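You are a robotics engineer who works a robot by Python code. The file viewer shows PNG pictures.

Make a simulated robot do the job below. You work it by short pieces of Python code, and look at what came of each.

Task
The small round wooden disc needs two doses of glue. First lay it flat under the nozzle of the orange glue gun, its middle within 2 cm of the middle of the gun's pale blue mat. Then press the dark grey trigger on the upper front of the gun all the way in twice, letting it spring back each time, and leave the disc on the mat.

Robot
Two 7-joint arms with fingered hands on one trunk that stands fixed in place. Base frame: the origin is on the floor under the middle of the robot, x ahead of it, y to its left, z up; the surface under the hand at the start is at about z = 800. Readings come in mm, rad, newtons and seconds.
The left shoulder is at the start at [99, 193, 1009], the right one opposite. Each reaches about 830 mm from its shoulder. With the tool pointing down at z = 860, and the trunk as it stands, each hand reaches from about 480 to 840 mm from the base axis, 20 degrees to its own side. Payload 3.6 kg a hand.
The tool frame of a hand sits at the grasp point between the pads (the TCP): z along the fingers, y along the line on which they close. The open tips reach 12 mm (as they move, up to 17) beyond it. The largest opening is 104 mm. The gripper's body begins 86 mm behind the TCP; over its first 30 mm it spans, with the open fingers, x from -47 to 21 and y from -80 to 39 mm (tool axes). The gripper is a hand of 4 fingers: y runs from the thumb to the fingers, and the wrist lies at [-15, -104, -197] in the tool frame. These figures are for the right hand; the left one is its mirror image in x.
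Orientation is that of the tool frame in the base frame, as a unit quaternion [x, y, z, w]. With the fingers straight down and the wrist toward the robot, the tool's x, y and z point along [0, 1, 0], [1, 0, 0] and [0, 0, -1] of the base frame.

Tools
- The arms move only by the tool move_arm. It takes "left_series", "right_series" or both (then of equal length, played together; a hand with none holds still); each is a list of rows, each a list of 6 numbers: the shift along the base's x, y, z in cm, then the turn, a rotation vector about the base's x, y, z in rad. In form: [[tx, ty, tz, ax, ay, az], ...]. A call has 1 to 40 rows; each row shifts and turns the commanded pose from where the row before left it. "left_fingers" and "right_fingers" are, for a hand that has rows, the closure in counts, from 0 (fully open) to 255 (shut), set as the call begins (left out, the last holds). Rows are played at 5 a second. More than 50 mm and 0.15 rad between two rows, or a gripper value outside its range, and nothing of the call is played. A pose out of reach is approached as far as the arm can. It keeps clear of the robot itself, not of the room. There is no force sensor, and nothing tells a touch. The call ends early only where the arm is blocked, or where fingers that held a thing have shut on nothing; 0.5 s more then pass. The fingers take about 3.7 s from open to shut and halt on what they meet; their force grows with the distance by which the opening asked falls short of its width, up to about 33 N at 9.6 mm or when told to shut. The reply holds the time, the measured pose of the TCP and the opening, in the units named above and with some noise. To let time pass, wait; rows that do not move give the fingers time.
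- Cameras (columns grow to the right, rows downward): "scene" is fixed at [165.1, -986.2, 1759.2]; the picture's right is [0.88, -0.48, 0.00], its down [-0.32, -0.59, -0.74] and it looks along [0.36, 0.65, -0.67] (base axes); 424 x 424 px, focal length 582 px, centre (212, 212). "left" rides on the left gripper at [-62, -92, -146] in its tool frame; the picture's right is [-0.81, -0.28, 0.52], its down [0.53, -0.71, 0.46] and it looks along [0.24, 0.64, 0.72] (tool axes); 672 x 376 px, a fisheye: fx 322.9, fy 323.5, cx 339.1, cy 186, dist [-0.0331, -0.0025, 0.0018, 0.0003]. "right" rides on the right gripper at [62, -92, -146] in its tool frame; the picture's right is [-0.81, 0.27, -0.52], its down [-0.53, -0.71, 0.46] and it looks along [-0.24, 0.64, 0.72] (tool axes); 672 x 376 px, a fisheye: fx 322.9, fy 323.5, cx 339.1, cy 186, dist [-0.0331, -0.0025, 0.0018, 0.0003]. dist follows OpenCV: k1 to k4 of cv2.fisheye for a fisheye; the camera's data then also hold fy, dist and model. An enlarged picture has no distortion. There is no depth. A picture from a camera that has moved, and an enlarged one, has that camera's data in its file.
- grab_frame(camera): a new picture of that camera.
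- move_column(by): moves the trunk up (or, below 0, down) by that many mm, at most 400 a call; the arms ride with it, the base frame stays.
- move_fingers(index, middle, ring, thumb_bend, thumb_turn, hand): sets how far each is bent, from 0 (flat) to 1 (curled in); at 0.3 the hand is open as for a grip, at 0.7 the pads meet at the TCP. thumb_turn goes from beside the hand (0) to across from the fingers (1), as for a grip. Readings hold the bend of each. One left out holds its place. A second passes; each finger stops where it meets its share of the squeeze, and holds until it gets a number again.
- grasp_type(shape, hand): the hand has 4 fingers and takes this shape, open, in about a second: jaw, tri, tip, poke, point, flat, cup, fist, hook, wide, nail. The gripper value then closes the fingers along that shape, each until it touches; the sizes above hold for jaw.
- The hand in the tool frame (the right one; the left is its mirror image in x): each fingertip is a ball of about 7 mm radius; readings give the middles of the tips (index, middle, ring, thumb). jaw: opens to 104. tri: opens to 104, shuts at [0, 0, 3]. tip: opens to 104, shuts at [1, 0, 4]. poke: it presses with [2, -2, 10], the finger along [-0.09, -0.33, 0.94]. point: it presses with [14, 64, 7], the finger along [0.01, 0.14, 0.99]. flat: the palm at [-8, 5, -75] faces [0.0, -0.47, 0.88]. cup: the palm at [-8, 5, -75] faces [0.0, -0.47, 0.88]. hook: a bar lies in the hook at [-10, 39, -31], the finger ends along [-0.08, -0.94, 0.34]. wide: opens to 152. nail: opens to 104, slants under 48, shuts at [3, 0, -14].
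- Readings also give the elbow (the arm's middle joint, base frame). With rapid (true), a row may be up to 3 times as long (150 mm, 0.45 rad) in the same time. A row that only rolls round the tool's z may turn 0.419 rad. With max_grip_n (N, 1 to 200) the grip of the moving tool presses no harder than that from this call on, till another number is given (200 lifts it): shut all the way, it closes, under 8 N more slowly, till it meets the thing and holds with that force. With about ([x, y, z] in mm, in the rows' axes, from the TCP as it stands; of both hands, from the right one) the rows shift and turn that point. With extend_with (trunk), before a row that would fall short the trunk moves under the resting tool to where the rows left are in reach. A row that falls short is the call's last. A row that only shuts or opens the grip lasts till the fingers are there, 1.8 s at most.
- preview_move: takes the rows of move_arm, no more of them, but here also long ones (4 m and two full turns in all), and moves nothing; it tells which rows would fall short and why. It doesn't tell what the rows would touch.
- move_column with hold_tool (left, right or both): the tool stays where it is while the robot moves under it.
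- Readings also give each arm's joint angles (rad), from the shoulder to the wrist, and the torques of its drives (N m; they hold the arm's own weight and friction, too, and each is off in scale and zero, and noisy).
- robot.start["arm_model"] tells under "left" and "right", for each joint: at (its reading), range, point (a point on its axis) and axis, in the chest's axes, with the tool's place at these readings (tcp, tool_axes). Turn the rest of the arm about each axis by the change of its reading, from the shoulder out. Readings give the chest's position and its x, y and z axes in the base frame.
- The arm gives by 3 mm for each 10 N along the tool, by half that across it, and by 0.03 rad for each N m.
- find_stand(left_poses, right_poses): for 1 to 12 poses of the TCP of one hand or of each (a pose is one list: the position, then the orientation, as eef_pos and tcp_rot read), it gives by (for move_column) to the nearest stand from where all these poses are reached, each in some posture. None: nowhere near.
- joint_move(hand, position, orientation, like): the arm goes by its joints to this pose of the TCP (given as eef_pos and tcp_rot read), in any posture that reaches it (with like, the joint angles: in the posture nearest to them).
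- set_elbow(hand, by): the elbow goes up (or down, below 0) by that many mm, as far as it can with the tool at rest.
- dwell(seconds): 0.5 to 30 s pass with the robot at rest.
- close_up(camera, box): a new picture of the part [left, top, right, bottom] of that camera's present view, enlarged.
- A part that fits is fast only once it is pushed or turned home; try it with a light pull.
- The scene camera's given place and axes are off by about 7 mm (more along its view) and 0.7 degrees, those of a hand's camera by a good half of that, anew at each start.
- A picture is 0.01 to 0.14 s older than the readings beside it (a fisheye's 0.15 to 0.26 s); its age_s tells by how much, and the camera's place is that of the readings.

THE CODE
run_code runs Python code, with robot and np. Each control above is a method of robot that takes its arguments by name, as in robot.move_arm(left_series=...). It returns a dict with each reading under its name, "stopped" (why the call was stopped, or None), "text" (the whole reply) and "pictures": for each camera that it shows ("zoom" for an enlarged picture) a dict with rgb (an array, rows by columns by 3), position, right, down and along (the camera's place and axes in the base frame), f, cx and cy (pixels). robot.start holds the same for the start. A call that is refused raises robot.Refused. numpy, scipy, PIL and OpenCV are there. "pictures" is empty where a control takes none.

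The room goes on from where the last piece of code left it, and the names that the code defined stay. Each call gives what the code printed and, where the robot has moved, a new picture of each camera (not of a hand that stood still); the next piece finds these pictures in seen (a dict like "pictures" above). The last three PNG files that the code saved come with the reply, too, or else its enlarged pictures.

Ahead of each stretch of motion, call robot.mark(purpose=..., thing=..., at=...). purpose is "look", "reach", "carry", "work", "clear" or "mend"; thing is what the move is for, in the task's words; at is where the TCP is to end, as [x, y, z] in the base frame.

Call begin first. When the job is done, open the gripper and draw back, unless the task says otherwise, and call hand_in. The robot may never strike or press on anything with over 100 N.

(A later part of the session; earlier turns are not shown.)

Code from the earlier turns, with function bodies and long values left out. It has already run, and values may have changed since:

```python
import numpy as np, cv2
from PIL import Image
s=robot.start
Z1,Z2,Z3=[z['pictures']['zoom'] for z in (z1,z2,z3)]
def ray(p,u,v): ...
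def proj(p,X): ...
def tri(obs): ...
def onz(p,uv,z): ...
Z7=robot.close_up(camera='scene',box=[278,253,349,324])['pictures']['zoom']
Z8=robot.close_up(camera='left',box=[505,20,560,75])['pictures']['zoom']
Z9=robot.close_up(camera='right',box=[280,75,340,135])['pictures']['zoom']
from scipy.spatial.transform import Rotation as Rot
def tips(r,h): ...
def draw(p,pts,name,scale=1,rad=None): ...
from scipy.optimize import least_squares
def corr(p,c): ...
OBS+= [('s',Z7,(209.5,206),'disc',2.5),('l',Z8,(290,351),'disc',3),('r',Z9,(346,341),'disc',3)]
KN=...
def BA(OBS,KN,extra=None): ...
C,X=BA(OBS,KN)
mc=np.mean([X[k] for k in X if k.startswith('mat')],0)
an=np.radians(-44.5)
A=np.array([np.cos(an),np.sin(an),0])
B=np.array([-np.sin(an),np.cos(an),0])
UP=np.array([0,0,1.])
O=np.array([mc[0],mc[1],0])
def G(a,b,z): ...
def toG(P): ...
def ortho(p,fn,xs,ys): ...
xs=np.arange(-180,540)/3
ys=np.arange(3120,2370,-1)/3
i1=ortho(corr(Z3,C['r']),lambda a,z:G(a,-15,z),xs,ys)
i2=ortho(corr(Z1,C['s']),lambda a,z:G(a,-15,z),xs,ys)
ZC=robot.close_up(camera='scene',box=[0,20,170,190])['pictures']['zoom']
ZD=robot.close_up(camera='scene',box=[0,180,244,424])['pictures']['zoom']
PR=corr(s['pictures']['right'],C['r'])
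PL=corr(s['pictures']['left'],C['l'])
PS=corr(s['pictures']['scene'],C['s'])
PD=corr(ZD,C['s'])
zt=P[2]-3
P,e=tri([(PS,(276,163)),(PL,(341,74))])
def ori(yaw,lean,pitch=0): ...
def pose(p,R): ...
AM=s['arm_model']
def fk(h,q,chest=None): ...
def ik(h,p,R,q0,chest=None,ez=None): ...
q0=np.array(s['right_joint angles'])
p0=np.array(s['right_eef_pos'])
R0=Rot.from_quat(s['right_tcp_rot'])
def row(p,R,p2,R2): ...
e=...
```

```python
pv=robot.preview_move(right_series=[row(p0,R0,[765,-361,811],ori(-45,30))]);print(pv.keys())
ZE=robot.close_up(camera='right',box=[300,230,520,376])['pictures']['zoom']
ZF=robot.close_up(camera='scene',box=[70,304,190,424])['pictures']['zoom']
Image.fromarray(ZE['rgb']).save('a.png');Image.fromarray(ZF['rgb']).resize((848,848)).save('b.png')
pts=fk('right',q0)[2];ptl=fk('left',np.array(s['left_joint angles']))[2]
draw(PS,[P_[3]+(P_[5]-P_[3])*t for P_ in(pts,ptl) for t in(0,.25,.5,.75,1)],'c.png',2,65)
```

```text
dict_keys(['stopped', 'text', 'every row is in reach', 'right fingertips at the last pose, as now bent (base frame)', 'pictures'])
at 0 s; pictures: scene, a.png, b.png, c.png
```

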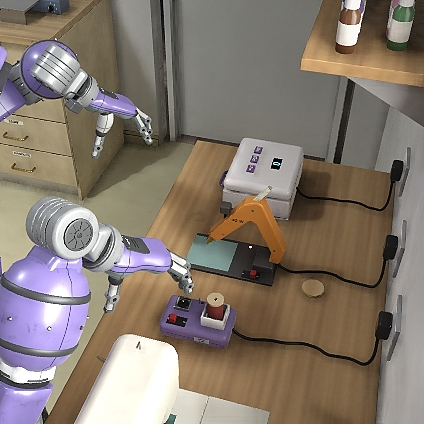

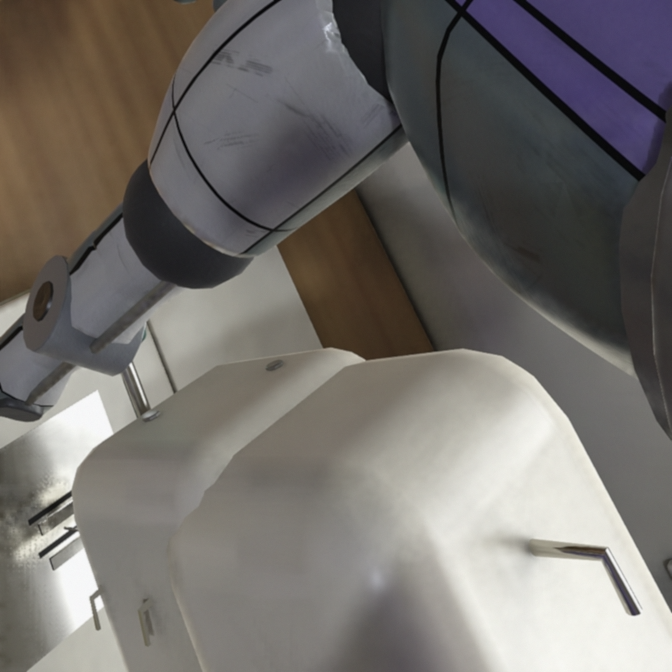

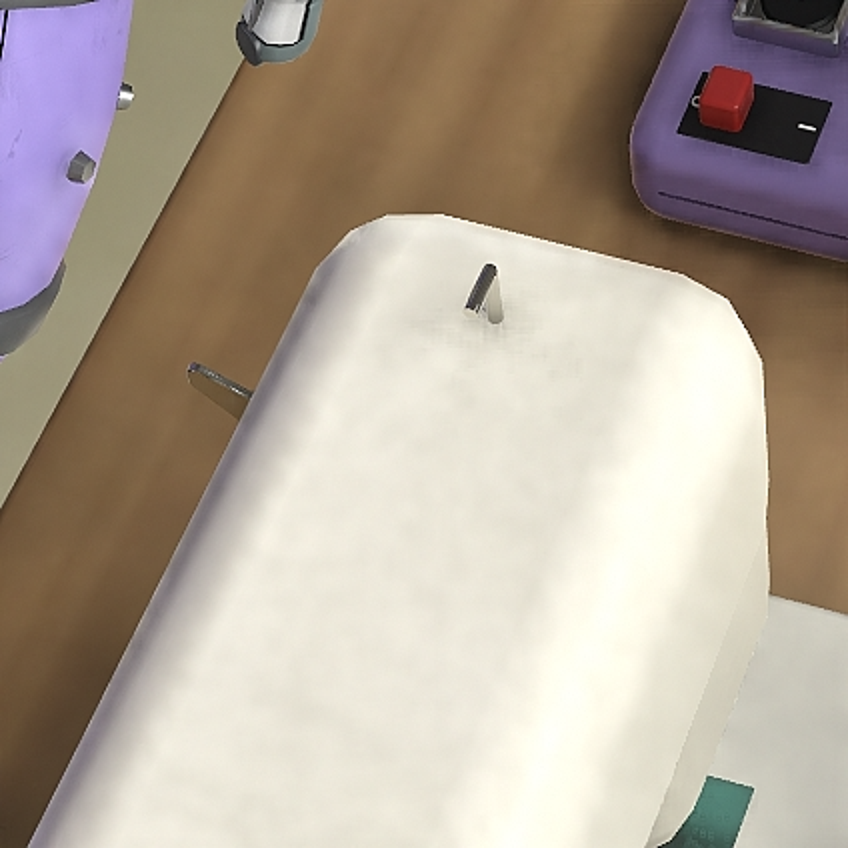

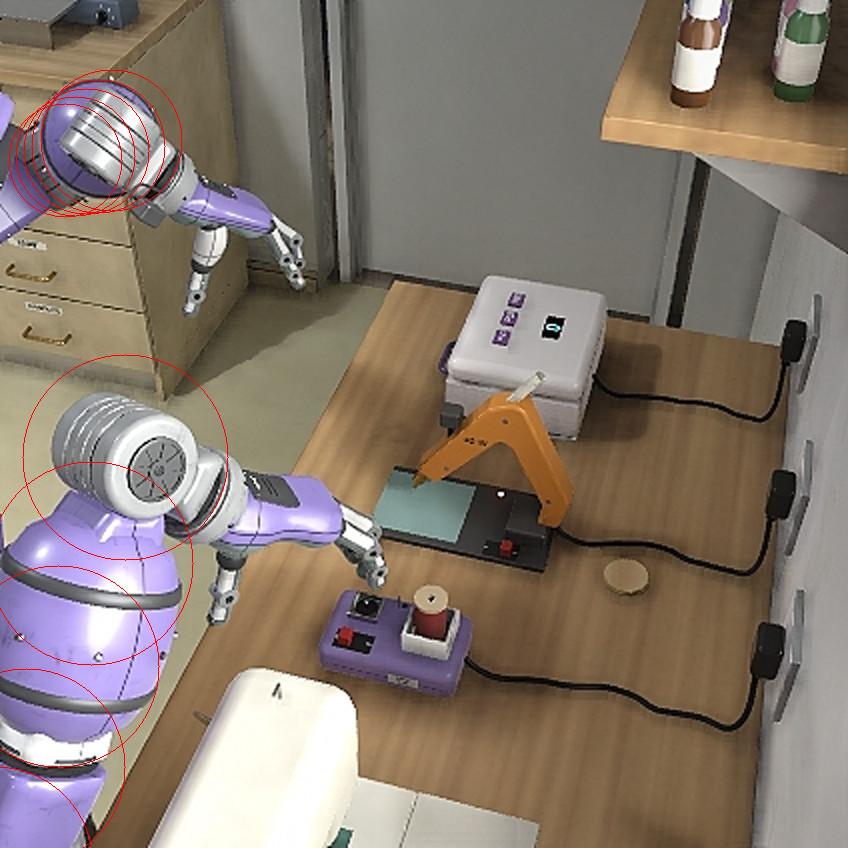

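```python
PE=corr(ZE,C['r']);PF=corr(ZF,C['s'])
for a,b in [((532,547),(248,160)),((606,552),(245.5,134)),((634,611),(235,155))]:
    P,e=tri([(PE,a),(PF,b)]);print(P,e,toG(P))
zt=tri([(PE,(532,547)),(PF,(248,160))])[0][2]
for uv in [(157,135),(195,108),(340,137),(380,180),(14,424),(300,424)]:print(uv,toG(onz(PF,uv,zt-8)),onz(PF,uv,zt-8))
# disc thickness
P8=corr(Z8,C['l']);P9=corr(Z9,C['r'])
ring=lambda c,r,z:[np.array([c[0]+r*np.cos(t),c[1]+r*np.sin(t),z]) for t in np.linspace(0,6.283,40)]
d=X['disc']
draw(P8,ring(d,23.5,d[2])+ring(d,23.5,d[2]-7),'a.png');draw(P9,ring(d,23.5,d[2])+ring(d,23.5,d[2]-7),'b.png')
```

```text
[ 320.438 -515.013 1077.709] [0.8, 0.8] [  26.073 -459.749 1077.709]
[ 320.755 -514.518 1093.588] [0.6, 0.6] [  25.952 -459.173 1093.588]
[ 313.398 -521.34  1093.359] [0.6, 0.6] [  25.486 -469.196 1093.359]
(157, 135) [ -16.002 -454.163 1069.709] [ 294.343 -481.538 1069.709]
(195, 108) [  -6.422 -437.851 1069.709] [ 312.609 -476.618 1069.709]
(340, 137) [  54.235 -435.155 1069.709] [ 357.762 -517.211 1069.709]
(380, 180) [  75.827 -449.966 1069.709] [ 362.782 -542.909 1069.709]
(14, 424) [ -16.531 -581.846 1069.709] [ 204.471 -572.237 1069.709]
(300, 424) [  80.492 -554.307 1069.709] [ 292.975 -620.599 1069.709]
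at 0 s; pictures: a.png, b.png
```

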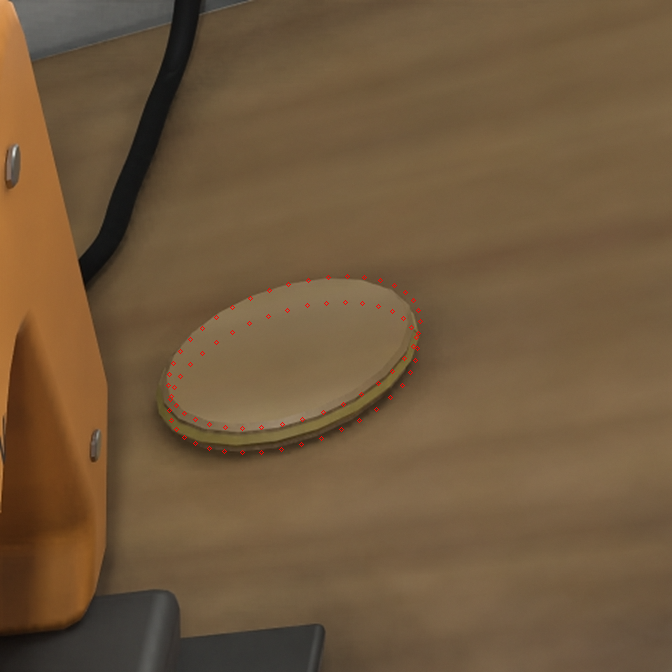

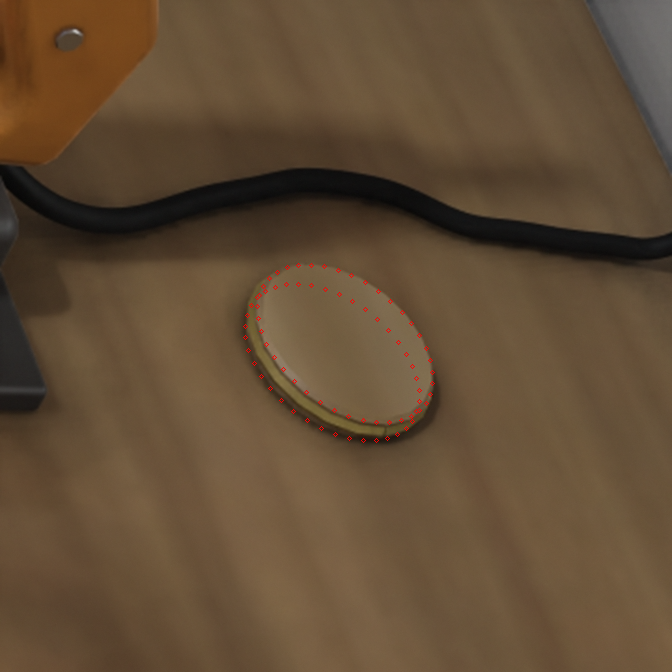

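```python
def sdbox(P,lo,hi,r=0):
    lo=np.array(lo)+r;hi=np.array(hi)-r;d=np.maximum(lo-P,P-hi);return np.linalg.norm(np.maximum(d,0),axis=-1)+np.minimum(d.max(-1),0)-r
def sdseg(P,a,b,r):
    a=np.array(a,float);b=np.array(b,float);t=np.clip((P-a)@(b-a)/((b-a)@(b-a)),0,1);return np.linalg.norm(P-a-t[:,None]*(b-a),axis=-1)-r
poly=np.array([(-5,877),(2,893),(68,982),(98,992),(108,984),(159,873),(153,832),(132,832),(130,865),(95,939),(85,939),(17,863)],np.float32)
def sdgun(P):
    d2=-np.array([cv2.pointPolygonTest(poly,(float(p[0]),float(p[2])),True) for p in P]);db=np.abs(P[:,1])-16
    return np.hypot(np.maximum(d2,0),np.maximum(db,0))+np.minimum(np.maximum(d2,db),0)
OB={'sew':lambda P:sdbox(P,(-22,-800,700),(84,-430,1078),15),'guide':lambda P:sdseg(P,(26,-459,1070),(26,-459,1094),3),'sewbed':lambda P:sdbox(P,(-70,-800,700),(205,-375,870)),
'winder':lambda P:sdbox(P,(-42,-248,700),(104,-160,850)),'spool':lambda P:sdbox(P,(38,-225,700),(88,-176,900),8),'gun':sdgun,'stick':lambda P:sdseg(P,(90,0,987),(119,0,1024),7),
'noz':lambda P:np.minimum(sdseg(P,(-9,0,836),(-4,0,848),2.5),sdseg(P,(-4,0,848),(6,0,870),7)),'trig':lambda P:sdbox(P,(17,-11,925),(40,11,960)),'white':lambda P:sdbox(P,(-50,155,700),(150,355,897)),
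'shelf':lambda P:sdbox(P,(130,100,1150),(400,900,1400)),'wall':lambda P:375-P[:,0]}
def seg(a,b,r1,r2,n=5):return [(np.array(a)+(np.array(b)-np.array(a))*t,r1+(r2-r1)*t) for t in np.linspace(0,1,n)]
def handS(op=50):
    h=op/2+7
    S={'index':seg((5,h,8),(8,h+8,-35),7,9)+seg((8,h+8,-35),(10,30,-72),9,11),'thumb':seg((0,-h,8),(2,-h-8,-45),7,11)+seg((2,-h-8,-45),(4,-40,-90),13,17),
    'curl':seg((-10,30,-35),(-10,5,-45),10,9)+seg((-28,30,-37),(-28,5,-47),10,9),
    'palm':seg((8,22,-78),(6,-55,-125),15,22)+seg((-32,22,-78),(-28,-55,-125),15,22),'flange':seg((-15,-55,-130),(-15,-75,-157),36,38),'cam':[(np.array([62,-92,-146]),20),(np.array([66,-104,-160]),22)]}
    return S
def clear(p,R,pts=None,op=50,top=4):
    S={k:[(p+R.apply(c),r) for c,r in v] for k,v in handS(op).items()}
    if pts is not None:
        e,w=pts[3],pts[5];S['upper']=seg(pts[1],e,62,58);S['fore']=seg(e,e+(w-e)*.68,58,60,7);S['wrist']=[(w,48)]
    out=[]
    for k,v in S.items():
        P=toG(np.array([c for c,r in v]));r=np.array([r for c,r in v])
        for n,f in OB.items():out.append((round(float((f(P)-r).min())),k,n))
    return sorted(out)[:top]
for yaw in(-45,-60,-70,-80):
    for lean in(15,20,25,30):
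        R=ori(yaw,lean);p=G(-10,0,816)-R.apply([2.5,0,8]);print(yaw,lean,clear(p,R))
Rp=ori(-45,28);pp=np.array([765,-361,807])-Rp.apply([2.5,0,8])
for ez in(1080,1140):
  q1,e=ik('right',pp+[-7,-7,55],Rp,np.array([-.47,2.5,.5,1.1,-1.3,.4,-1.8]),ez=ez);print(q1,e)
  for t in np.linspace(0,1,11):
    p,R,pts=fk('right',q0+(q1-q0)*t);print(round(t,1),p.round(),pts[3].round(),clear(p,R,pts,104,3))
```

```text
-45 15 [(-15, 'index', 'gun'), (-14, 'palm', 'gun'), (1, 'curl', 'gun'), (6, 'index', 'noz')]
-45 20 [(-11, 'index', 'gun'), (-7, 'palm', 'gun'), (5, 'curl', 'gun'), (8, 'index', 'noz')]
-45 25 [(-6, 'index', 'gun'), (1, 'palm', 'gun'), (9, 'curl', 'gun'), (11, 'index', 'noz')]
-45 30 [(-1, 'index', 'gun'), (7, 'palm', 'gun'), (13, 'curl', 'gun'), (14, 'index', 'noz')]
-60 15 [(-9, 'palm', 'gun'), (-7, 'index', 'gun'), (7, 'curl', 'gun'), (8, 'index', 'noz')]
-60 20 [(-3, 'index', 'gun'), (-2, 'palm', 'gun'), (11, 'curl', 'gun'), (11, 'index', 'noz')]
-60 25 [(1, 'index', 'gun'), (5, 'palm', 'gun'), (14, 'index', 'noz'), (15, 'curl', 'gun')]
-60 30 [(5, 'index', 'gun'), (12, 'palm', 'gun'), (17, 'index', 'noz'), (19, 'curl', 'gun')]
-70 15 [(-5, 'palm', 'gun'), (-2, 'index', 'gun'), (10, 'index', 'noz'), (11, 'curl', 'gun')]
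-70 20 [(1, 'palm', 'gun'), (2, 'index', 'gun'), (14, 'index', 'noz'), (15, 'curl', 'gun')]
-70 25 [(6, 'index', 'gun'), (8, 'palm', 'gun'), (17, 'index', 'noz'), (19, 'curl', 'gun')]
-70 30 [(9, 'index', 'gun'), (14, 'palm', 'gun'), (19, 'index', 'noz'), (23, 'curl', 'gun')]
-80 15 [(-2, 'palm', 'gun'), (1, 'index', 'gun'), (12, 'curl', 'gun'), (13, 'index', 'noz')]
-80 20 [(4, 'palm', 'gun'), (6, 'index', 'gun'), (16, 'index', 'noz'), (17, 'curl', 'gun')]
-80 25 [(10, 'index', 'gun'), (11, 'palm', 'gun'), (19, 'index', 'noz'), (21, 'curl', 'gun')]
-80 30 [(13, 'index', 'gun'), (17, 'palm', 'gun'), (20, 'index', 'noz'), (24, 'curl', 'noz')]
[-0.527  2.331  0.924  1.137 -1.653  0.691 -1.726] 0.000711921696215253
0.0 [ 374. -406. 1052.] [ 114. -506. 1021.] [(35, 'fore', 'sew'), (47, 'upper', 'sew'), (53, 'thumb', 'sew')]
0.1 [ 413. -403. 1053.] [ 123. -504. 1043.] [(29, 'fore', 'sew'), (43, 'upper', 'sew'), (65, 'fore', 'guide')]
0.2 [ 453. -402. 1050.] [ 135. -500. 1063.] [(23, 'fore', 'sew'), (37, 'upper', 'sew'), (51, 'fore', 'guide')]
0.3 [ 495. -401. 1041.] [ 152. -494. 1080.] [(18, 'fore', 'sew'), (30, 'upper', 'sew'), (37, 'fore', 'guide')]
0.4 [ 538. -400. 1028.] [ 172. -486. 1094.] [(13, 'fore', 'sew'), (25, 'upper', 'sew'), (26, 'fore', 'guide')]
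0.5 [ 579. -400. 1010.] [ 195. -476. 1103.] [(6, 'fore', 'sew'), (18, 'fore', 'guide'), (20, 'upper', 'sew')]
0.6 [ 620. -399.  988.] [ 220. -465. 1108.] [(-2, 'fore', 'sew'), (14, 'upper', 'sew'), (16, 'fore', 'guide')]
0.7 [ 658. -397.  962.] [ 246. -452. 1109.] [(-6, 'fore', 'sew'), (6, 'upper', 'sew'), (16, 'fore', 'guide')]
0.8 [ 693. -392.  933.] [ 272. -437. 1104.] [(-9, 'fore', 'sew'), (-3, 'upper', 'sew'), (23, 'fore', 'guide')]
0.9 [ 726. -384.  902.] [ 297. -421. 1095.] [(-4, 'fore', 'sew'), (-4, 'upper', 'sew'), (36, 'fore', 'guide')]
1.0 [ 754. -372.  868.] [ 321. -403. 1080.] [(8, 'fore', 'sew'), (8, 'upper', 'sew'), (32, 'thumb', 'gun')]
[-0.313  2.566  0.305  1.137 -1.08   0.388 -1.848] 0.008678334268051719
0.0 [ 374. -406. 1052.] [ 114. -506. 1021.] [(35, 'fore', 'sew'), (47, 'upper', 'sew'), (53, 'thumb', 'sew')]
0.1 [ 415. -388. 1047.] [ 125. -503. 1049.] [(29, 'fore', 'sew'), (42, 'upper', 'sew'), (63, 'fore', 'guide')]
0.2 [ 456. -373. 1035.] [ 140. -497. 1075.] [(25, 'fore', 'sew'), (36, 'upper', 'sew'), (49, 'fore', 'guide')]
0.3 [ 497. -361. 1018.] [ 159. -488. 1098.] [(23, 'fore', 'sew'), (34, 'upper', 'sew'), (37, 'fore', 'guide')]
0.4 [ 537. -354.  996.] [ 181. -476. 1117.] [(19, 'fore', 'sew'), (32, 'fore', 'guide'), (36, 'upper', 'sew')]
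0.5 [ 577. -352.  971.] [ 205. -461. 1132.] [(18, 'fore', 'sew'), (30, 'fore', 'guide'), (38, 'upper', 'sew')]
0.6 [ 615. -355.  945.] [ 231. -444. 1142.] [(20, 'fore', 'sew'), (36, 'fore', 'guide'), (40, 'upper', 'sew')]
0.7 [ 651. -361.  919.] [ 258. -425. 1148.] [(27, 'fore', 'sew'), (41, 'upper', 'sew'), (46, 'fore', 'guide')]
0.8 [ 686. -368.  897.] [ 284. -404. 1149.] [(39, 'fore', 'sew'), (45, 'upper', 'sew'), (61, 'fore', 'guide')]
0.9 [ 720. -373.  880.] [ 310. -380. 1145.] [(53, 'thumb', 'gun'), (55, 'fore', 'sew'), (57, 'upper', 'sew')]
1.0 [ 754. -372.  868.] [ 335. -356. 1137.] [(32, 'thumb', 'gun'), (44, 'cam', 'stick'), (55, 'cam', 'gun')]
at 0 s; pictures: none, as the robot has not moved
```

```python
robot.mark(purpose='reach',thing='small round wooden disc',at=[761,-365,813])
r=robot.grasp_type(shape='tip',hand='right');print(r['text'])
z=robot.close_up(camera='scene',box=[95,225,200,330])
g=robot.grab_frame(camera='right')
Image.fromarray(z['pictures']['zoom']['rgb']).resize((848,848)).save('a.png');draw(corr(g['pictures']['right'],C['r']),tips(r,'right'),'b.png',2,7)
```

```text
clock: 0.9
left_eef_pos: [496.4, -7.6, 1041.1]
left_tcp_rot: [0.707, 0.707, 0.0, 0.0]
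left_grip_width: 103.5
left_shape: jaw
left_bend: [0.3, 0.3, 0.3, 0.3, 0.97]
left_fingertips: [[-5.8, 58.3, 3.3], [11.4, 58.7, 3.9], [27.9, 60.3, 0.2], [0.8, -58.4, 1.8]]
left_joint angles: [2.463, 0.298, -1.065, 1.817, 1.253, -2.011, 1.346]
left_joint torques: [12.32, 0.63, 8.8, -1.62, -0.36, 0.19, 0.12]
left_elbow: [392.8, 259.1, 1096.5]
right_eef_pos: [374.1, -405.0, 1052.6]
right_tcp_rot: [0.707, 0.707, 0.0, 0.0]
right_grip_width: 103.1
right_shape: tip
right_bend: [0.31, 0.9, 0.92, 0.3, 0.97]
right_fingertips: [[1.2, 58.2, 2.7], [-8.8, -3.8, -41.9], [-25.3, -6.7, -50.1], [0.2, -59.2, 2.7]]
right_joint angles: [0.482, 1.532, 1.141, 2.007, -1.456, 1.874, -2.721]
right_joint torques: [4.05, 11.85, 5.06, -1.34, -0.25, -0.6, 0.2]
right_elbow: [113.0, -504.8, 1021.5]
trunk travel left (down, up): [-236.0, 300.0]
chest position: [83.9, -0.5, 1020.6]
chest axes: [[0.7938, 0.0, -0.6082], [0.0, 1.0, 0.0], [0.6082, 0.0, 0.7938]]
at 1 s; pictures: scene, a.png, b.png
```

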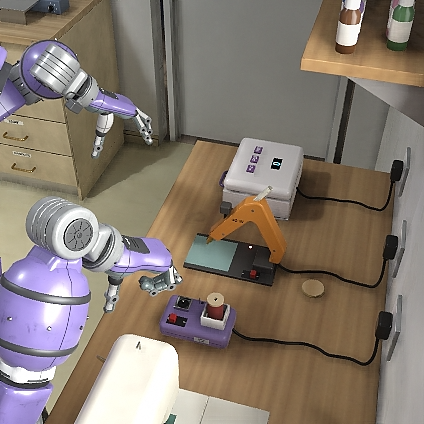

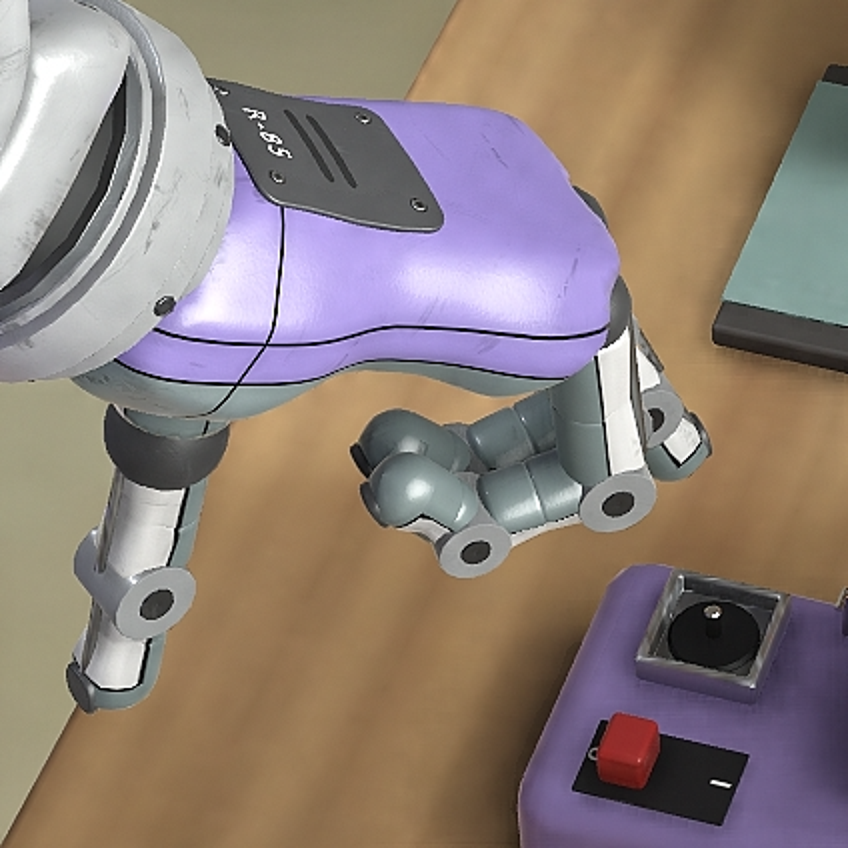

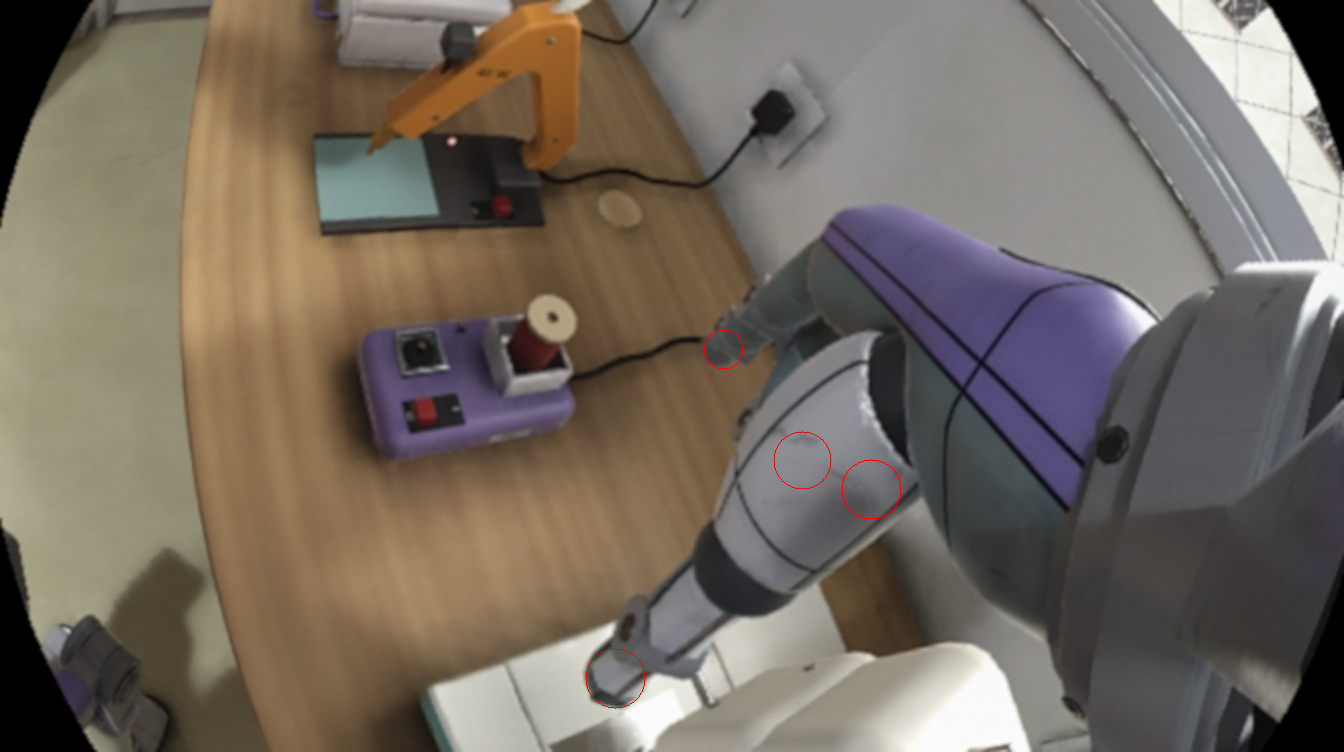

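```python
def handS(op=50):
    h=op/2+7
    return {'index':seg((1,h,8),(6,h+8,-33),7,9)+seg((6,h+8,-33),(10,28,-72),9,11),'thumb':seg((0,-h,8),(2,-h-8,-45),7,11)+seg((2,-h-8,-45),(4,-45,-90),13,17),
    'curl':seg((-10,30,-26),(-9,3,-28),10,9)+seg((-28,28,-30),(-26,3,-36),10,9),
    'palm':seg((8,22,-78),(6,-55,-125),15,22)+seg((-32,22,-78),(-28,-55,-125),15,22),'flange':seg((-15,-55,-130),(-15,-75,-157),36,38),'cam':[(np.array([62,-92,-146]),20),(np.array([66,-104,-160]),22)]}
Rp=ori(-45,30);pp=np.array([765,-361,807])-Rp.apply([1,0,8]);print(pp)
for yaw,off in[(-45,[-15,-5,80]),(-50,[-15,-5,90]),(-45,[-15,-5,110])]:
  for ez in(1140,1160,1180):
    q1,e=ik('right',pp+off,ori(yaw,30),np.array([-.3,2.5,.5,1.1,-1.3,.4,-1.8]),ez=ez)
    cl=[]
    for t in np.linspace(0,1,21):
        p,R,pts=fk('right',q0+(q1-q0)*t);cl+=[(*c,round(t,2)) for c in clear(p,R,pts,104,2)]
    print(yaw,off,ez,q1,round(e,2),pts[3].round(),min(cl),clear(p,R,pts,104,3))
```

```text
[ 761.559 -364.441  813.428]
-45 [-15, -5, 80] 1140 [-0.267  2.472  0.431  1.198 -1.273  0.466 -1.753] 0.0 [ 317. -377. 1140.] (18, 'fore', 'sew', np.float64(0.5)) [(33, 'thumb', 'gun'), (55, 'cam', 'stick'), (57, 'fore', 'sew')]
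-45 [-15, -5, 80] 1160 [-0.226  2.566  0.253  1.198 -1.026  0.368 -1.861] 0.01 [ 323. -357. 1156.] (23, 'fore', 'sew', np.float64(0.45)) [(33, 'thumb', 'gun'), (55, 'cam', 'stick'), (71, 'index', 'wall')]
-45 [-15, -5, 80] 1180 [-0.226  2.566  0.253  1.198 -1.026  0.368 -1.861] 0.06 [ 322. -357. 1156.] (23, 'fore', 'sew', np.float64(0.45)) [(33, 'thumb', 'gun'), (55, 'cam', 'stick'), (71, 'index', 'wall')]
-50 [-15, -5, 90] 1140 [-0.266  2.457  0.507  1.22  -1.457  0.571 -1.554] 0.0 [ 315. -379. 1140.] (21, 'fore', 'sew', np.float64(0.5)) [(30, 'thumb', 'gun'), (52, 'cam', 'stick'), (55, 'fore', 'sew')]
-50 [-15, -5, 90] 1160 [-0.21   2.562  0.3    1.22  -1.241  0.45  -1.609] 0.0 [ 320. -357. 1160.] (26, 'fore', 'sew', np.float64(0.45)) [(30, 'thumb', 'gun'), (52, 'cam', 'stick'), (72, 'index', 'wall')]
-50 [-15, -5, 90] 1180 [-0.209  2.566  0.294  1.221 -1.233  0.446 -1.612] 0.05 [ 320. -356. 1160.] (27, 'fore', 'sew', np.float64(0.2)) [(30, 'thumb', 'gun'), (52, 'cam', 'stick'), (72, 'index', 'wall')]
-45 [-15, -5, 110] 1140 [-0.256  2.431  0.551  1.173 -1.314  0.581 -1.796] 0.0 [ 310. -385. 1140.] (21, 'fore', 'sew', np.float64(0.6)) [(39, 'thumb', 'gun'), (50, 'fore', 'sew'), (50, 'upper', 'sew')]
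-45 [-15, -5, 110] 1160 [-0.197  2.529  0.342  1.173 -1.073  0.472 -1.881] 0.0 [ 314. -365. 1160.] (26, 'fore', 'sew', np.float64(0.45)) [(39, 'thumb', 'gun'), (69, 'cam', 'stick'), (71, 'index', 'wall')]
-45 [-15, -5, 110] 1180 [-0.183  2.566  0.272  1.173 -0.968  0.437 -1.931] 0.04 [ 316. -356. 1166.] (27, 'fore', 'sew', np.float64(0.2)) [(39, 'thumb', 'gun'), (69, 'cam', 'stick'), (71, 'index', 'wall')]
at 1 s; pictures: none, as the robot has not moved
```

```python
Rp=ori(-47,30);pp=np.array([765,-361,807])-Rp.apply([1,0,8])
p1=pp+[-15,-5,100]
q1,e=ik('right',p1,Rp,np.array([-.3,2.5,.5,1.1,-1.3,.4,-1.8]),ez=1160);print(q1)
def st(r,op=None):
    global cur
    cur=r
    for k in('stopped','clock','right_eef_pos','right_tcp_rot','right_grip_width','right_bend','right_fingertips','right_joint angles','right_joint torques','right_elbow','chest position'):print(k,r.get(k))
    q=np.array(r['right_joint angles']);ch=(np.array(r['chest position']),np.array(r['chest axes']).T)
    pts=fk('right',q,ch)[2]
    print('tips',tips(r,'right')[[0,3]].round(1).tolist())
    print(clear(np.array(r['right_eef_pos']),Rot.from_quat(r['right_tcp_rot']),pts,op or r['right_grip_width'],5))
r=robot.joint_move(hand='right',position=p1.tolist(),orientation=Rp.as_quat().tolist(),like=q1.tolist());st(r);print(r['text'][:200])
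```

```text
[-0.202  2.543  0.319  1.197 -1.141  0.454 -1.768]
stopped None
clock 3.3
right_eef_pos [745.7, -369.3, 913.4]
right_tcp_rot [0.899, 0.355, 0.239, -0.094]
right_grip_width 104.1
right_bend [0.3, 0.93, 0.95, 0.3, 0.97]
right_fingertips [[1.4, 58.5, 1.4], [-8.5, -4.0, -46.9], [-25.1, -6.9, -55.3], [-0.6, -59.9, 1.7]]
right_joint angles [-0.211, 2.536, 0.337, 1.19, -1.159, 0.464, -1.765]
right_joint torques [16.79, 5.32, 4.57, -4.77, -0.3, -0.72, 0.21]
right_elbow [316.4, -361.2, 1161.3]
chest position [81.9, -0.4, 1021.0]
tips [[787.1, -410.7, 912.9], [705.0, -325.3, 911.6]]
[(35, 'thumb', 'gun'), (61, 'cam', 'stick'), (72, 'index', 'wall'), (78, 'fore', 'sew'), (79, 'upper', 'sew')]
clock: 3.3
left_eef_pos: [496.3, -7.6, 1041.0]
left_tcp_rot: [0.707, 0.707, 0.0, 0.0]
left_grip_width: 103.5
left_shape: jaw
left_bend: [0.3, 0.3, 0.3, 0.3, 0.97]
left_fingertips: [[-5.8, 58.3, 3.3],
at 3 s; pictures: scene, right
```

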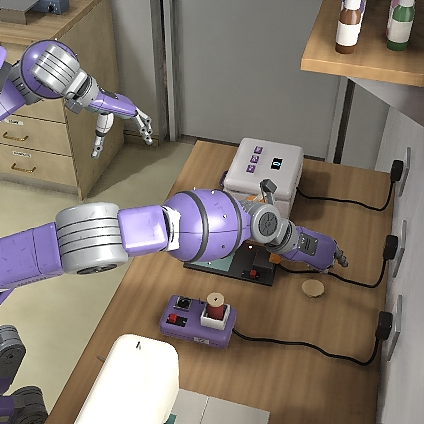

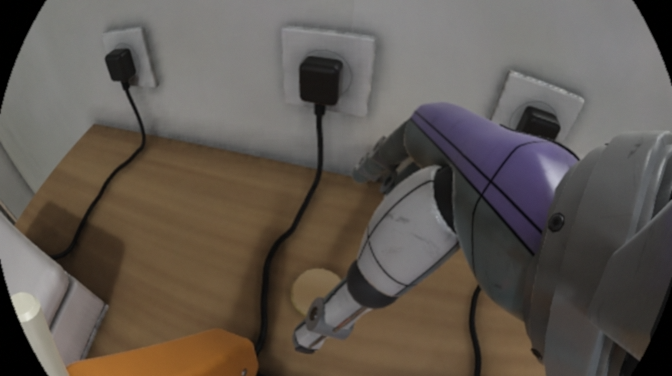

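```python
ZG=robot.close_up(camera='right',box=[265,245,365,345])['pictures']['zoom']
PG=corr(ZG,C['r']);d=X['disc']
draw(PG,ring(d,23.5,d[2]),'a.png')
ZH=robot.close_up(camera='scene',box=[270,225,360,315])['pictures']['zoom']
draw(corr(ZH,C['s']),tips(cur,'right'),'b.png',2,7)
g=robot.grab_frame(camera='left');draw(corr(g['pictures']['left'],C['l']),tips(cur,'right'),'c.png',2,7)
print(g['text'],ZG['position'],ZG['age_s'])
```

```text
taken [ 669.4 -313.6 1071.4] 0.234
at 3 s; pictures: a.png, b.png, c.png
```

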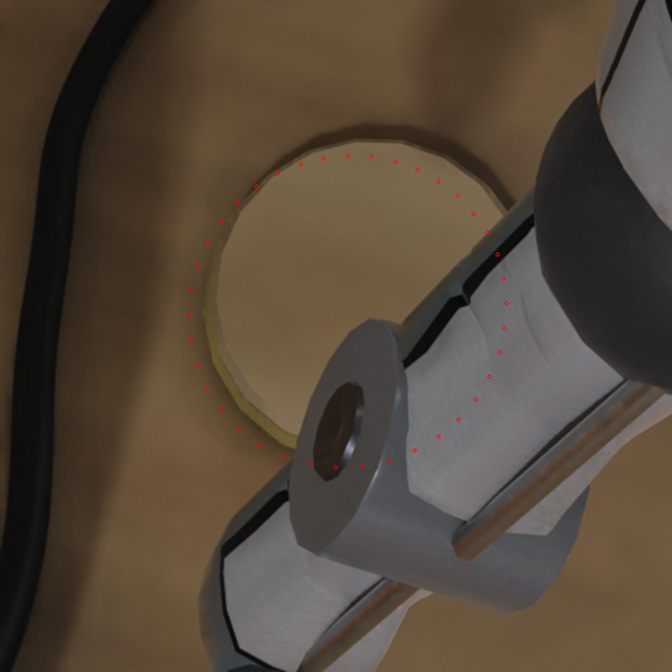

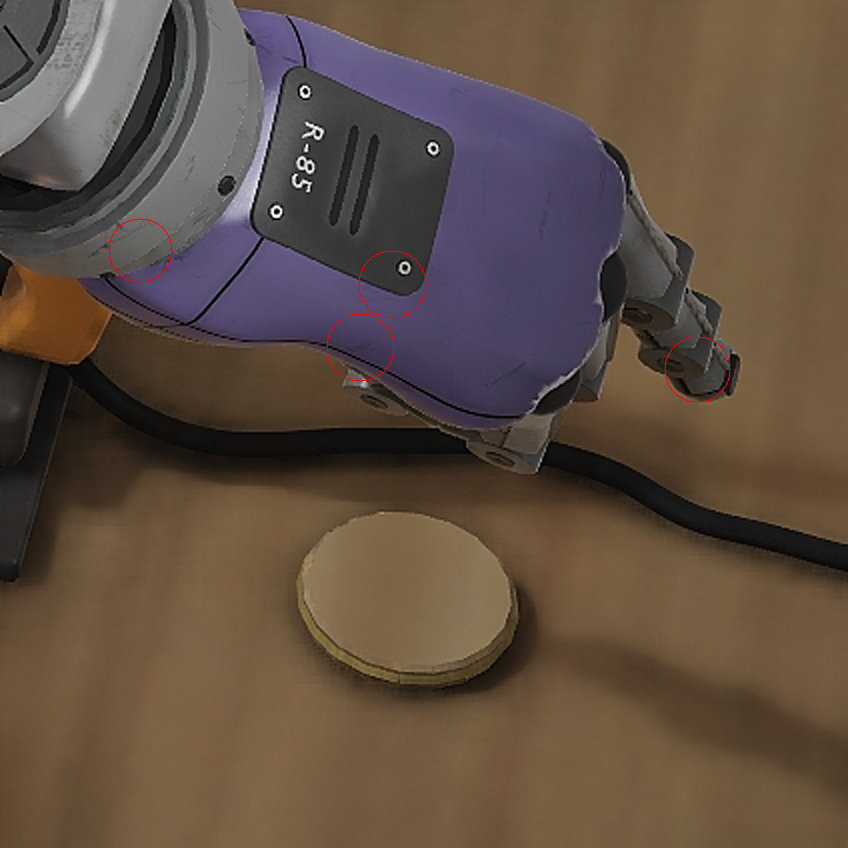

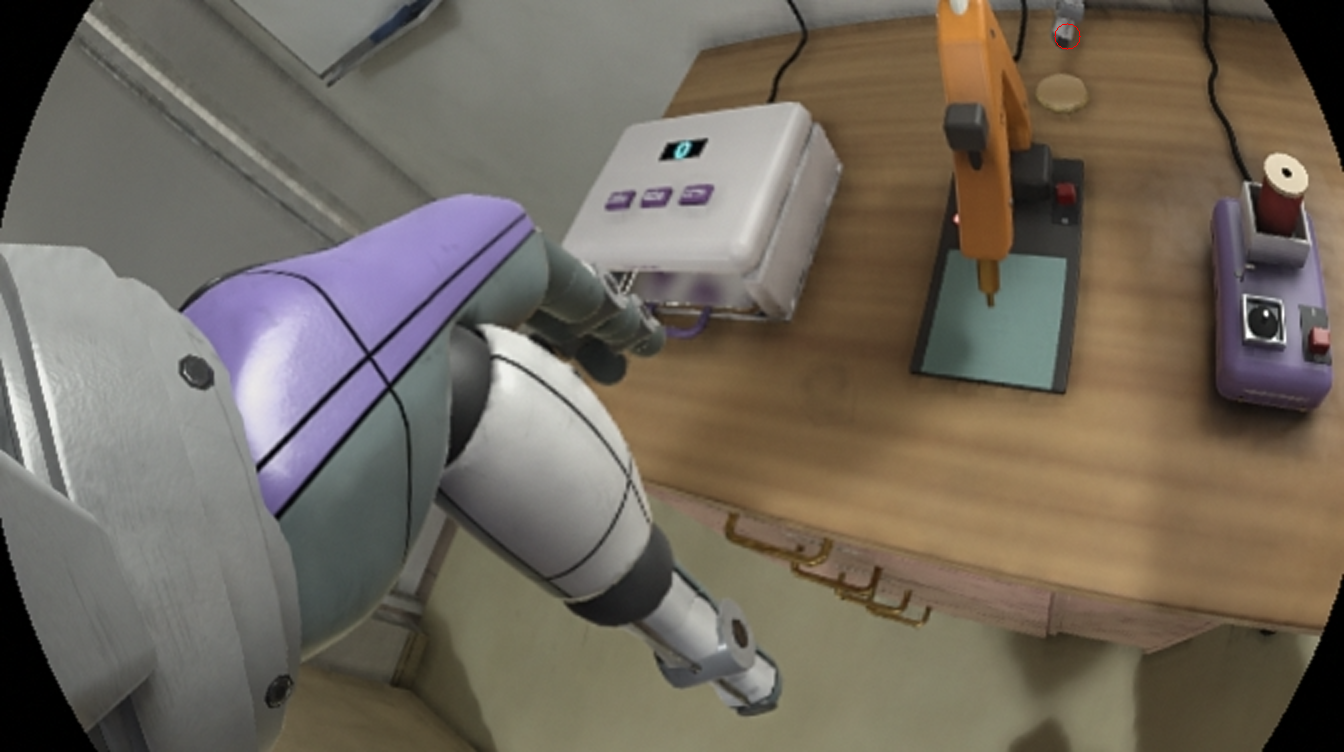

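```python
ZI=robot.close_up(camera='right',box=[0,276,70,346])['pictures']['zoom']
ZJ=robot.close_up(camera='left',box=[500,0,570,70])['pictures']['zoom']
edge=[(217,300),(225,248),(252,198),(296,160),(350,142),(400,143),(450,163),(490,200),(226,355),(252,402),(290,432)]
def fitc(p,edge,z):
    P=np.array([onz(p,uv,z) for uv in edge]);o=least_squares(lambda x:np.linalg.norm(P[:,:2]-x[:2],axis=1)-x[2],[*P[:,:2].mean(0),23]);return o.x
c_=fitc(PG,edge,806);print(c_);uvG=proj(PG,[c_[0],c_[1],806]);print(uvG)
OBS.append(('r',ZG,tuple(uvG),'disc',5))
KN+=[('s',ZH,(352,185),tips(cur,'right')[0],3)]
C,X=BA(OBS,KN)
draw(corr(ZI,C['r']),[X['stick']],'a.png');draw(corr(ZJ,C['l']),tips(cur,'right'),'b.png',1,7)
```

```text
[ 765.322 -364.815   23.327]
[370.787 286.481]
cost 18.91868315183662 58
disc [ 762.7 -363.   809.4] [1.2 0.8 2. ]
led [ 709.1 -196.6  810.9] [1.5 1.2 2.1]
matBL [ 688.9 -174.1  811.8] [1.4 1.3 1.9]
matBR [ 626.5 -237.5  811.8] [1.1 1.1 1.9]
matFL [ 618.8 -105.   811.8] [1.2 1.5 1.9]
matFR [ 555.8 -168.1  811.9] [1.  1.3 1.9]
noz [ 615.1 -164.4  837.2] [1.2 1.3 1.9]
s1 [ 632.  -203.   890.7] [1.1 1.1 1.6]
s2 [ 674.8 -245.   971.6] [1.2 0.9 1.4]
s3 [ 711.4 -281.5  872. ] [1.3 1.  1.7]
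spool [ 527.6 -356.6  899.5] [1.2 0.8 1.7]
stick [ 705.7 -255.2 1025.3] [1.3 0.9 1.3]
{'s': array([ 3.811, -2.513, 17.775,  0.006,  0.005, -0.002]), 'l': array([2.002, 0.239, 1.846, 0.002, 0.006, 0.004]), 'r': array([-1.062,  0.815, -4.283,  0.   ,  0.007,  0.003])}
at 3 s; pictures: a.png, b.png
```

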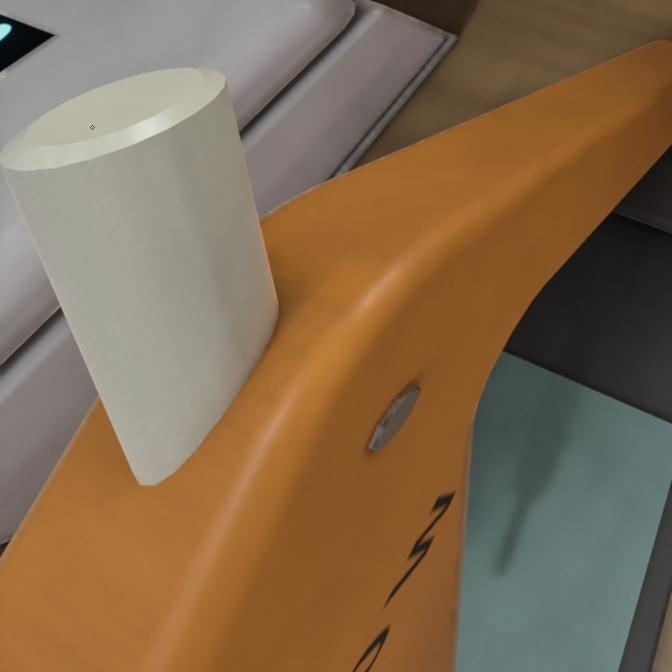

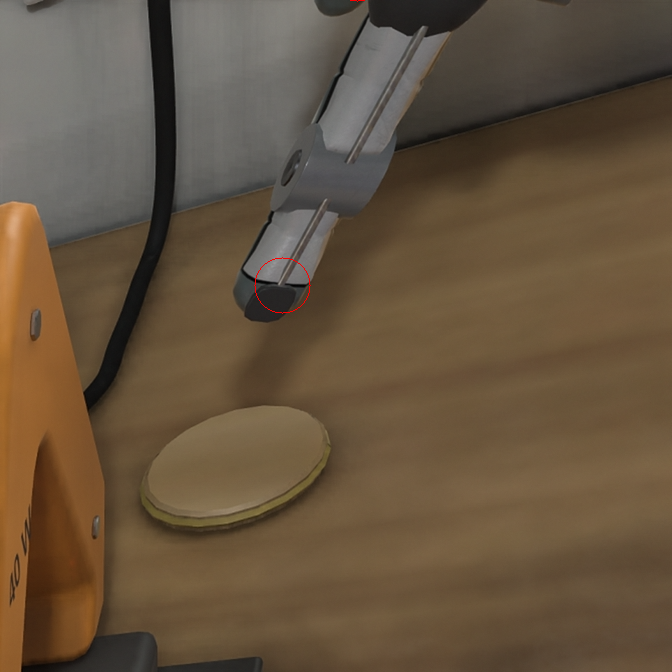

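```python
OBS+=[('r',ZI,(114,113),'stick',15),('r',ZI,(395,418),'s2',10)]
KN+=[('l',ZJ,(272,286),tips(cur,'right')[3],4)]
C,X=BA(OBS,KN)
cmd=[p1.copy(),Rp]
def path(way,**kw):
    # way: list of (p,R,n rows)
    rows=[];p,R=cmd
    for p2,R2,n in way:
        rw=np.array(row(p,R,p2,R2))/n;rows+=[rw.tolist()]*n;p,R=np.array(p2,float),R2
    r=robot.move_arm(right_series=rows,**kw);cmd[:]=[p,R];st(r);print('cmd',p);return r
dc=np.array([X['disc'][0],X['disc'][1],X['disc'][2]+1]);pp=dc-Rp.apply([.5,0,8]);print(pp)
r=path([(pp+[-4,-1,55],Rp,3),(pp+[0,0,25],Rp,4)],right_fingers=88)
```

```text
cost 21.271826323010252 64
disc [ 761.7 -363.5  809.6] [0.9 0.7 1.2]
led [ 708.5 -197.2  811. ] [1.3 0.9 1.5]
matBL [ 688.3 -174.7  812. ] [1.2 0.9 1.2]
matBR [ 625.8 -238.   811.9] [1.  0.8 1.2]
matFL [ 618.3 -105.4  811.9] [1.1 1.1 1.3]
matFR [ 555.2 -168.5  812. ] [1.  0.9 1.3]
noz [ 614.5 -164.9  837.4] [1.1 0.9 1.4]
s1 [ 631.4 -203.5  891. ] [1.  0.7 1.1]
s2 [ 674.5 -245.7  971.7] [0.8 0.6 0.9]
s3 [ 710.7 -282.1  872.3] [1.  0.7 1.1]
spool [ 527.1 -357.1  899.8] [1.1 0.7 1.4]
stick [ 705.2 -255.8 1025.6] [0.9 0.7 0.8]
{'s': array([ 4.651, -3.111, 17.634,  0.005,  0.004, -0.001]), 'l': array([1.874, 0.202, 1.079, 0.002, 0.007, 0.005]), 'r': array([-0.604,  0.666, -5.403, -0.002,  0.007,  0.003])}
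[ 758.448 -366.535  817.323]
stopped None
clock 5.1
right_eef_pos [759.0, -365.1, 842.9]
right_tcp_rot [0.899, 0.354, 0.239, -0.095]
right_grip_width 68.0
right_bend [0.43, 0.93, 0.95, 0.44, 1.0]
right_fingertips [[1.2, 40.6, 4.2], [-8.5, -4.0, -46.9], [-24.8, -7.5, -56.1], [-0.3, -41.8, 2.9]]
right_joint angles [-0.449, 2.447, 0.593, 1.145, -1.531, 0.483, -1.567]
right_joint torques [16.71, 2.92, 5.74, -4.19, -0.23, -0.59, 0.12]
right_elbow [333.5, -378.2, 1099.7]
chest position [83.4, 0.1, 1021.0]
tips [[789.0, -392.6, 839.8], [731.3, -333.7, 840.3]]
[(36, 'cam', 'stick'), (38, 'cam', 'gun'), (38, 'fore', 'sew'), (38, 'thumb', 'gun'), (38, 'upper', 'sew')]
cmd [ 758.448 -366.535  842.323]
at 5 s; pictures: scene, right
```

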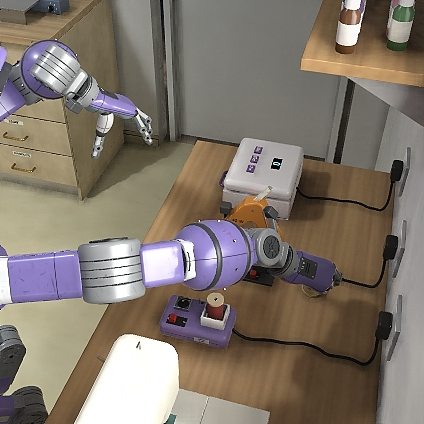

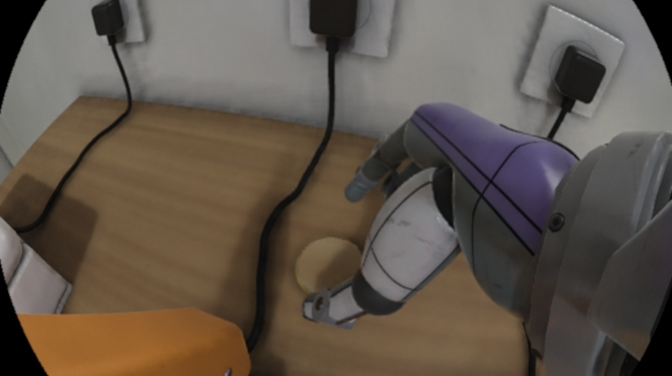

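```python
def look3(pts=(),boxes=None,rad=7):
    out={}
    for (cam,box),fn in zip(boxes.items(),'abc'):
        Zx=robot.close_up(camera=cam,box=box)['pictures']['zoom'];out[cam]=Zx
        p=corr(Zx,C[cam[0]]);sc=2 if cam=='scene' else 1
        im=cv2.resize(np.ascontiguousarray(Zx['rgb']),None,fx=sc,fy=sc,interpolation=cv2.INTER_CUBIC)
        for T in tips(cur,'right')[[0,3]]:
            u=proj(p,T)*sc;cv2.circle(im,(int(u[0]),int(u[1])),int(abs(sc*rad*p['f']/((T-p['position'])@p['along']))),(255,0,0),1);print(cam,u.round())
        for T in pts:
            u=proj(p,T)*sc;cv2.circle(im,(int(u[0]),int(u[1])),1,(0,255,255),-1)
        Image.fromarray(im).save(fn+'.png')
    return out
d=X['disc']
L=look3(ring(d,23.2,d[2]),{'right':[255,175,405,325],'left':[500,0,570,70],'scene':[280,245,351,316]})
```

```text
right [421.  73.]
right [268. 568.]
left [265. 282.]
left [220. 471.]
scene [646. 445.]
scene [177. 340.]
at 5 s; pictures: a.png, b.png, c.png
```

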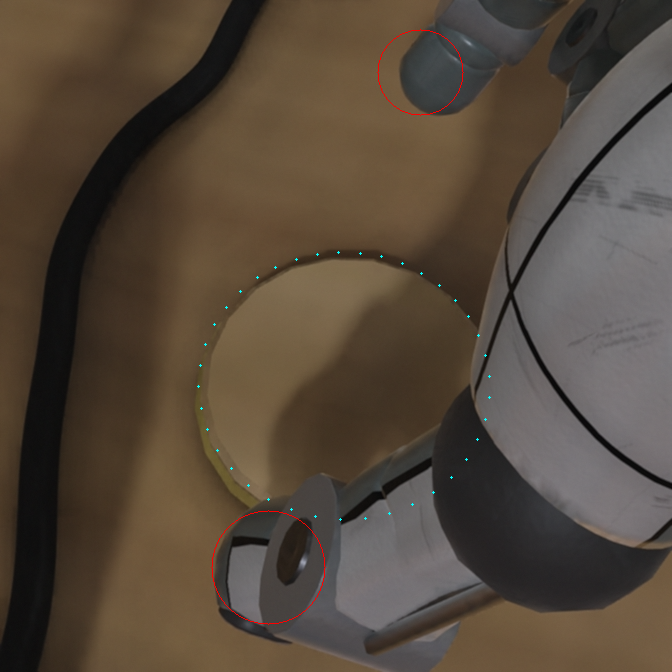

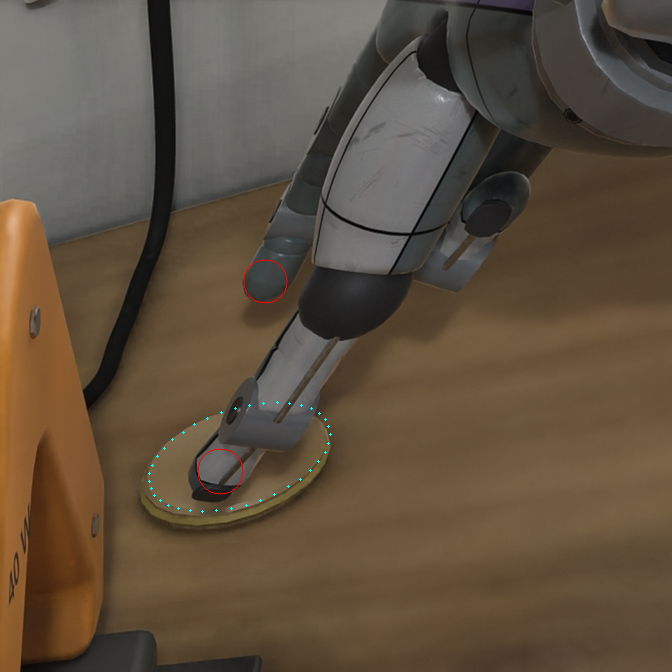

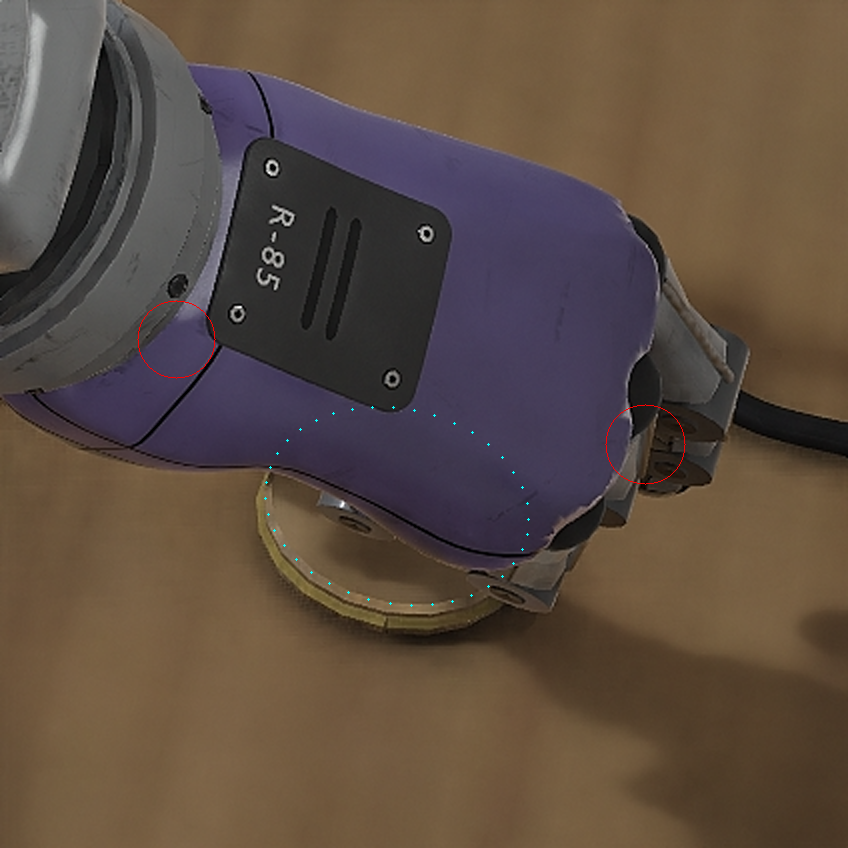

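```python
mid=tips(cur,'right')[[0,3]].mean(0)
tgt=cmd[0]+np.array([761.5,-364,809.3])-mid
r=path([(tgt+[0,0,7],Rp,3),(tgt,Rp,2)])
L=look3(ring(d,23.2,d[2]),{'right':[255,175,405,325],'left':[500,0,570,70],'scene':[280,245,351,316]})
```

```text
stopped None
clock 6.6
right_eef_pos [758.9, -367.5, 811.5]
right_tcp_rot [0.899, 0.354, 0.24, -0.095]
right_grip_width 68.3
right_bend [0.43, 0.93, 0.95, 0.44, 1.0]
right_fingertips [[0.8, 40.9, 3.4], [-8.5, -4.0, -46.9], [-24.8, -7.5, -56.1], [1.0, -42.1, 2.5]]
right_joint angles [-0.527, 2.435, 0.632, 1.133, -1.625, 0.454, -1.501]
right_joint torques [16.34, 2.73, 4.56, -3.19, -0.34, -0.29, 0.16]
right_elbow [338.5, -382.9, 1081.0]
chest position [83.4, 0.2, 1020.8]
tips [[788.5, -395.8, 808.9], [731.7, -335.3, 809.9]]
[(31, 'cam', 'gun'), (33, 'fore', 'sew'), (33, 'upper', 'sew'), (44, 'thumb', 'gun'), (44, 'wrist', 'spool')]
cmd [ 759.784 -367.348  811.578]
right [440.  79.]
right [279. 576.]
left [271. 365.]
left [222. 551.]
scene [630. 574.]
scene [167. 460.]
at 7 s; pictures: scene, right, a.png, b.png, c.png
```

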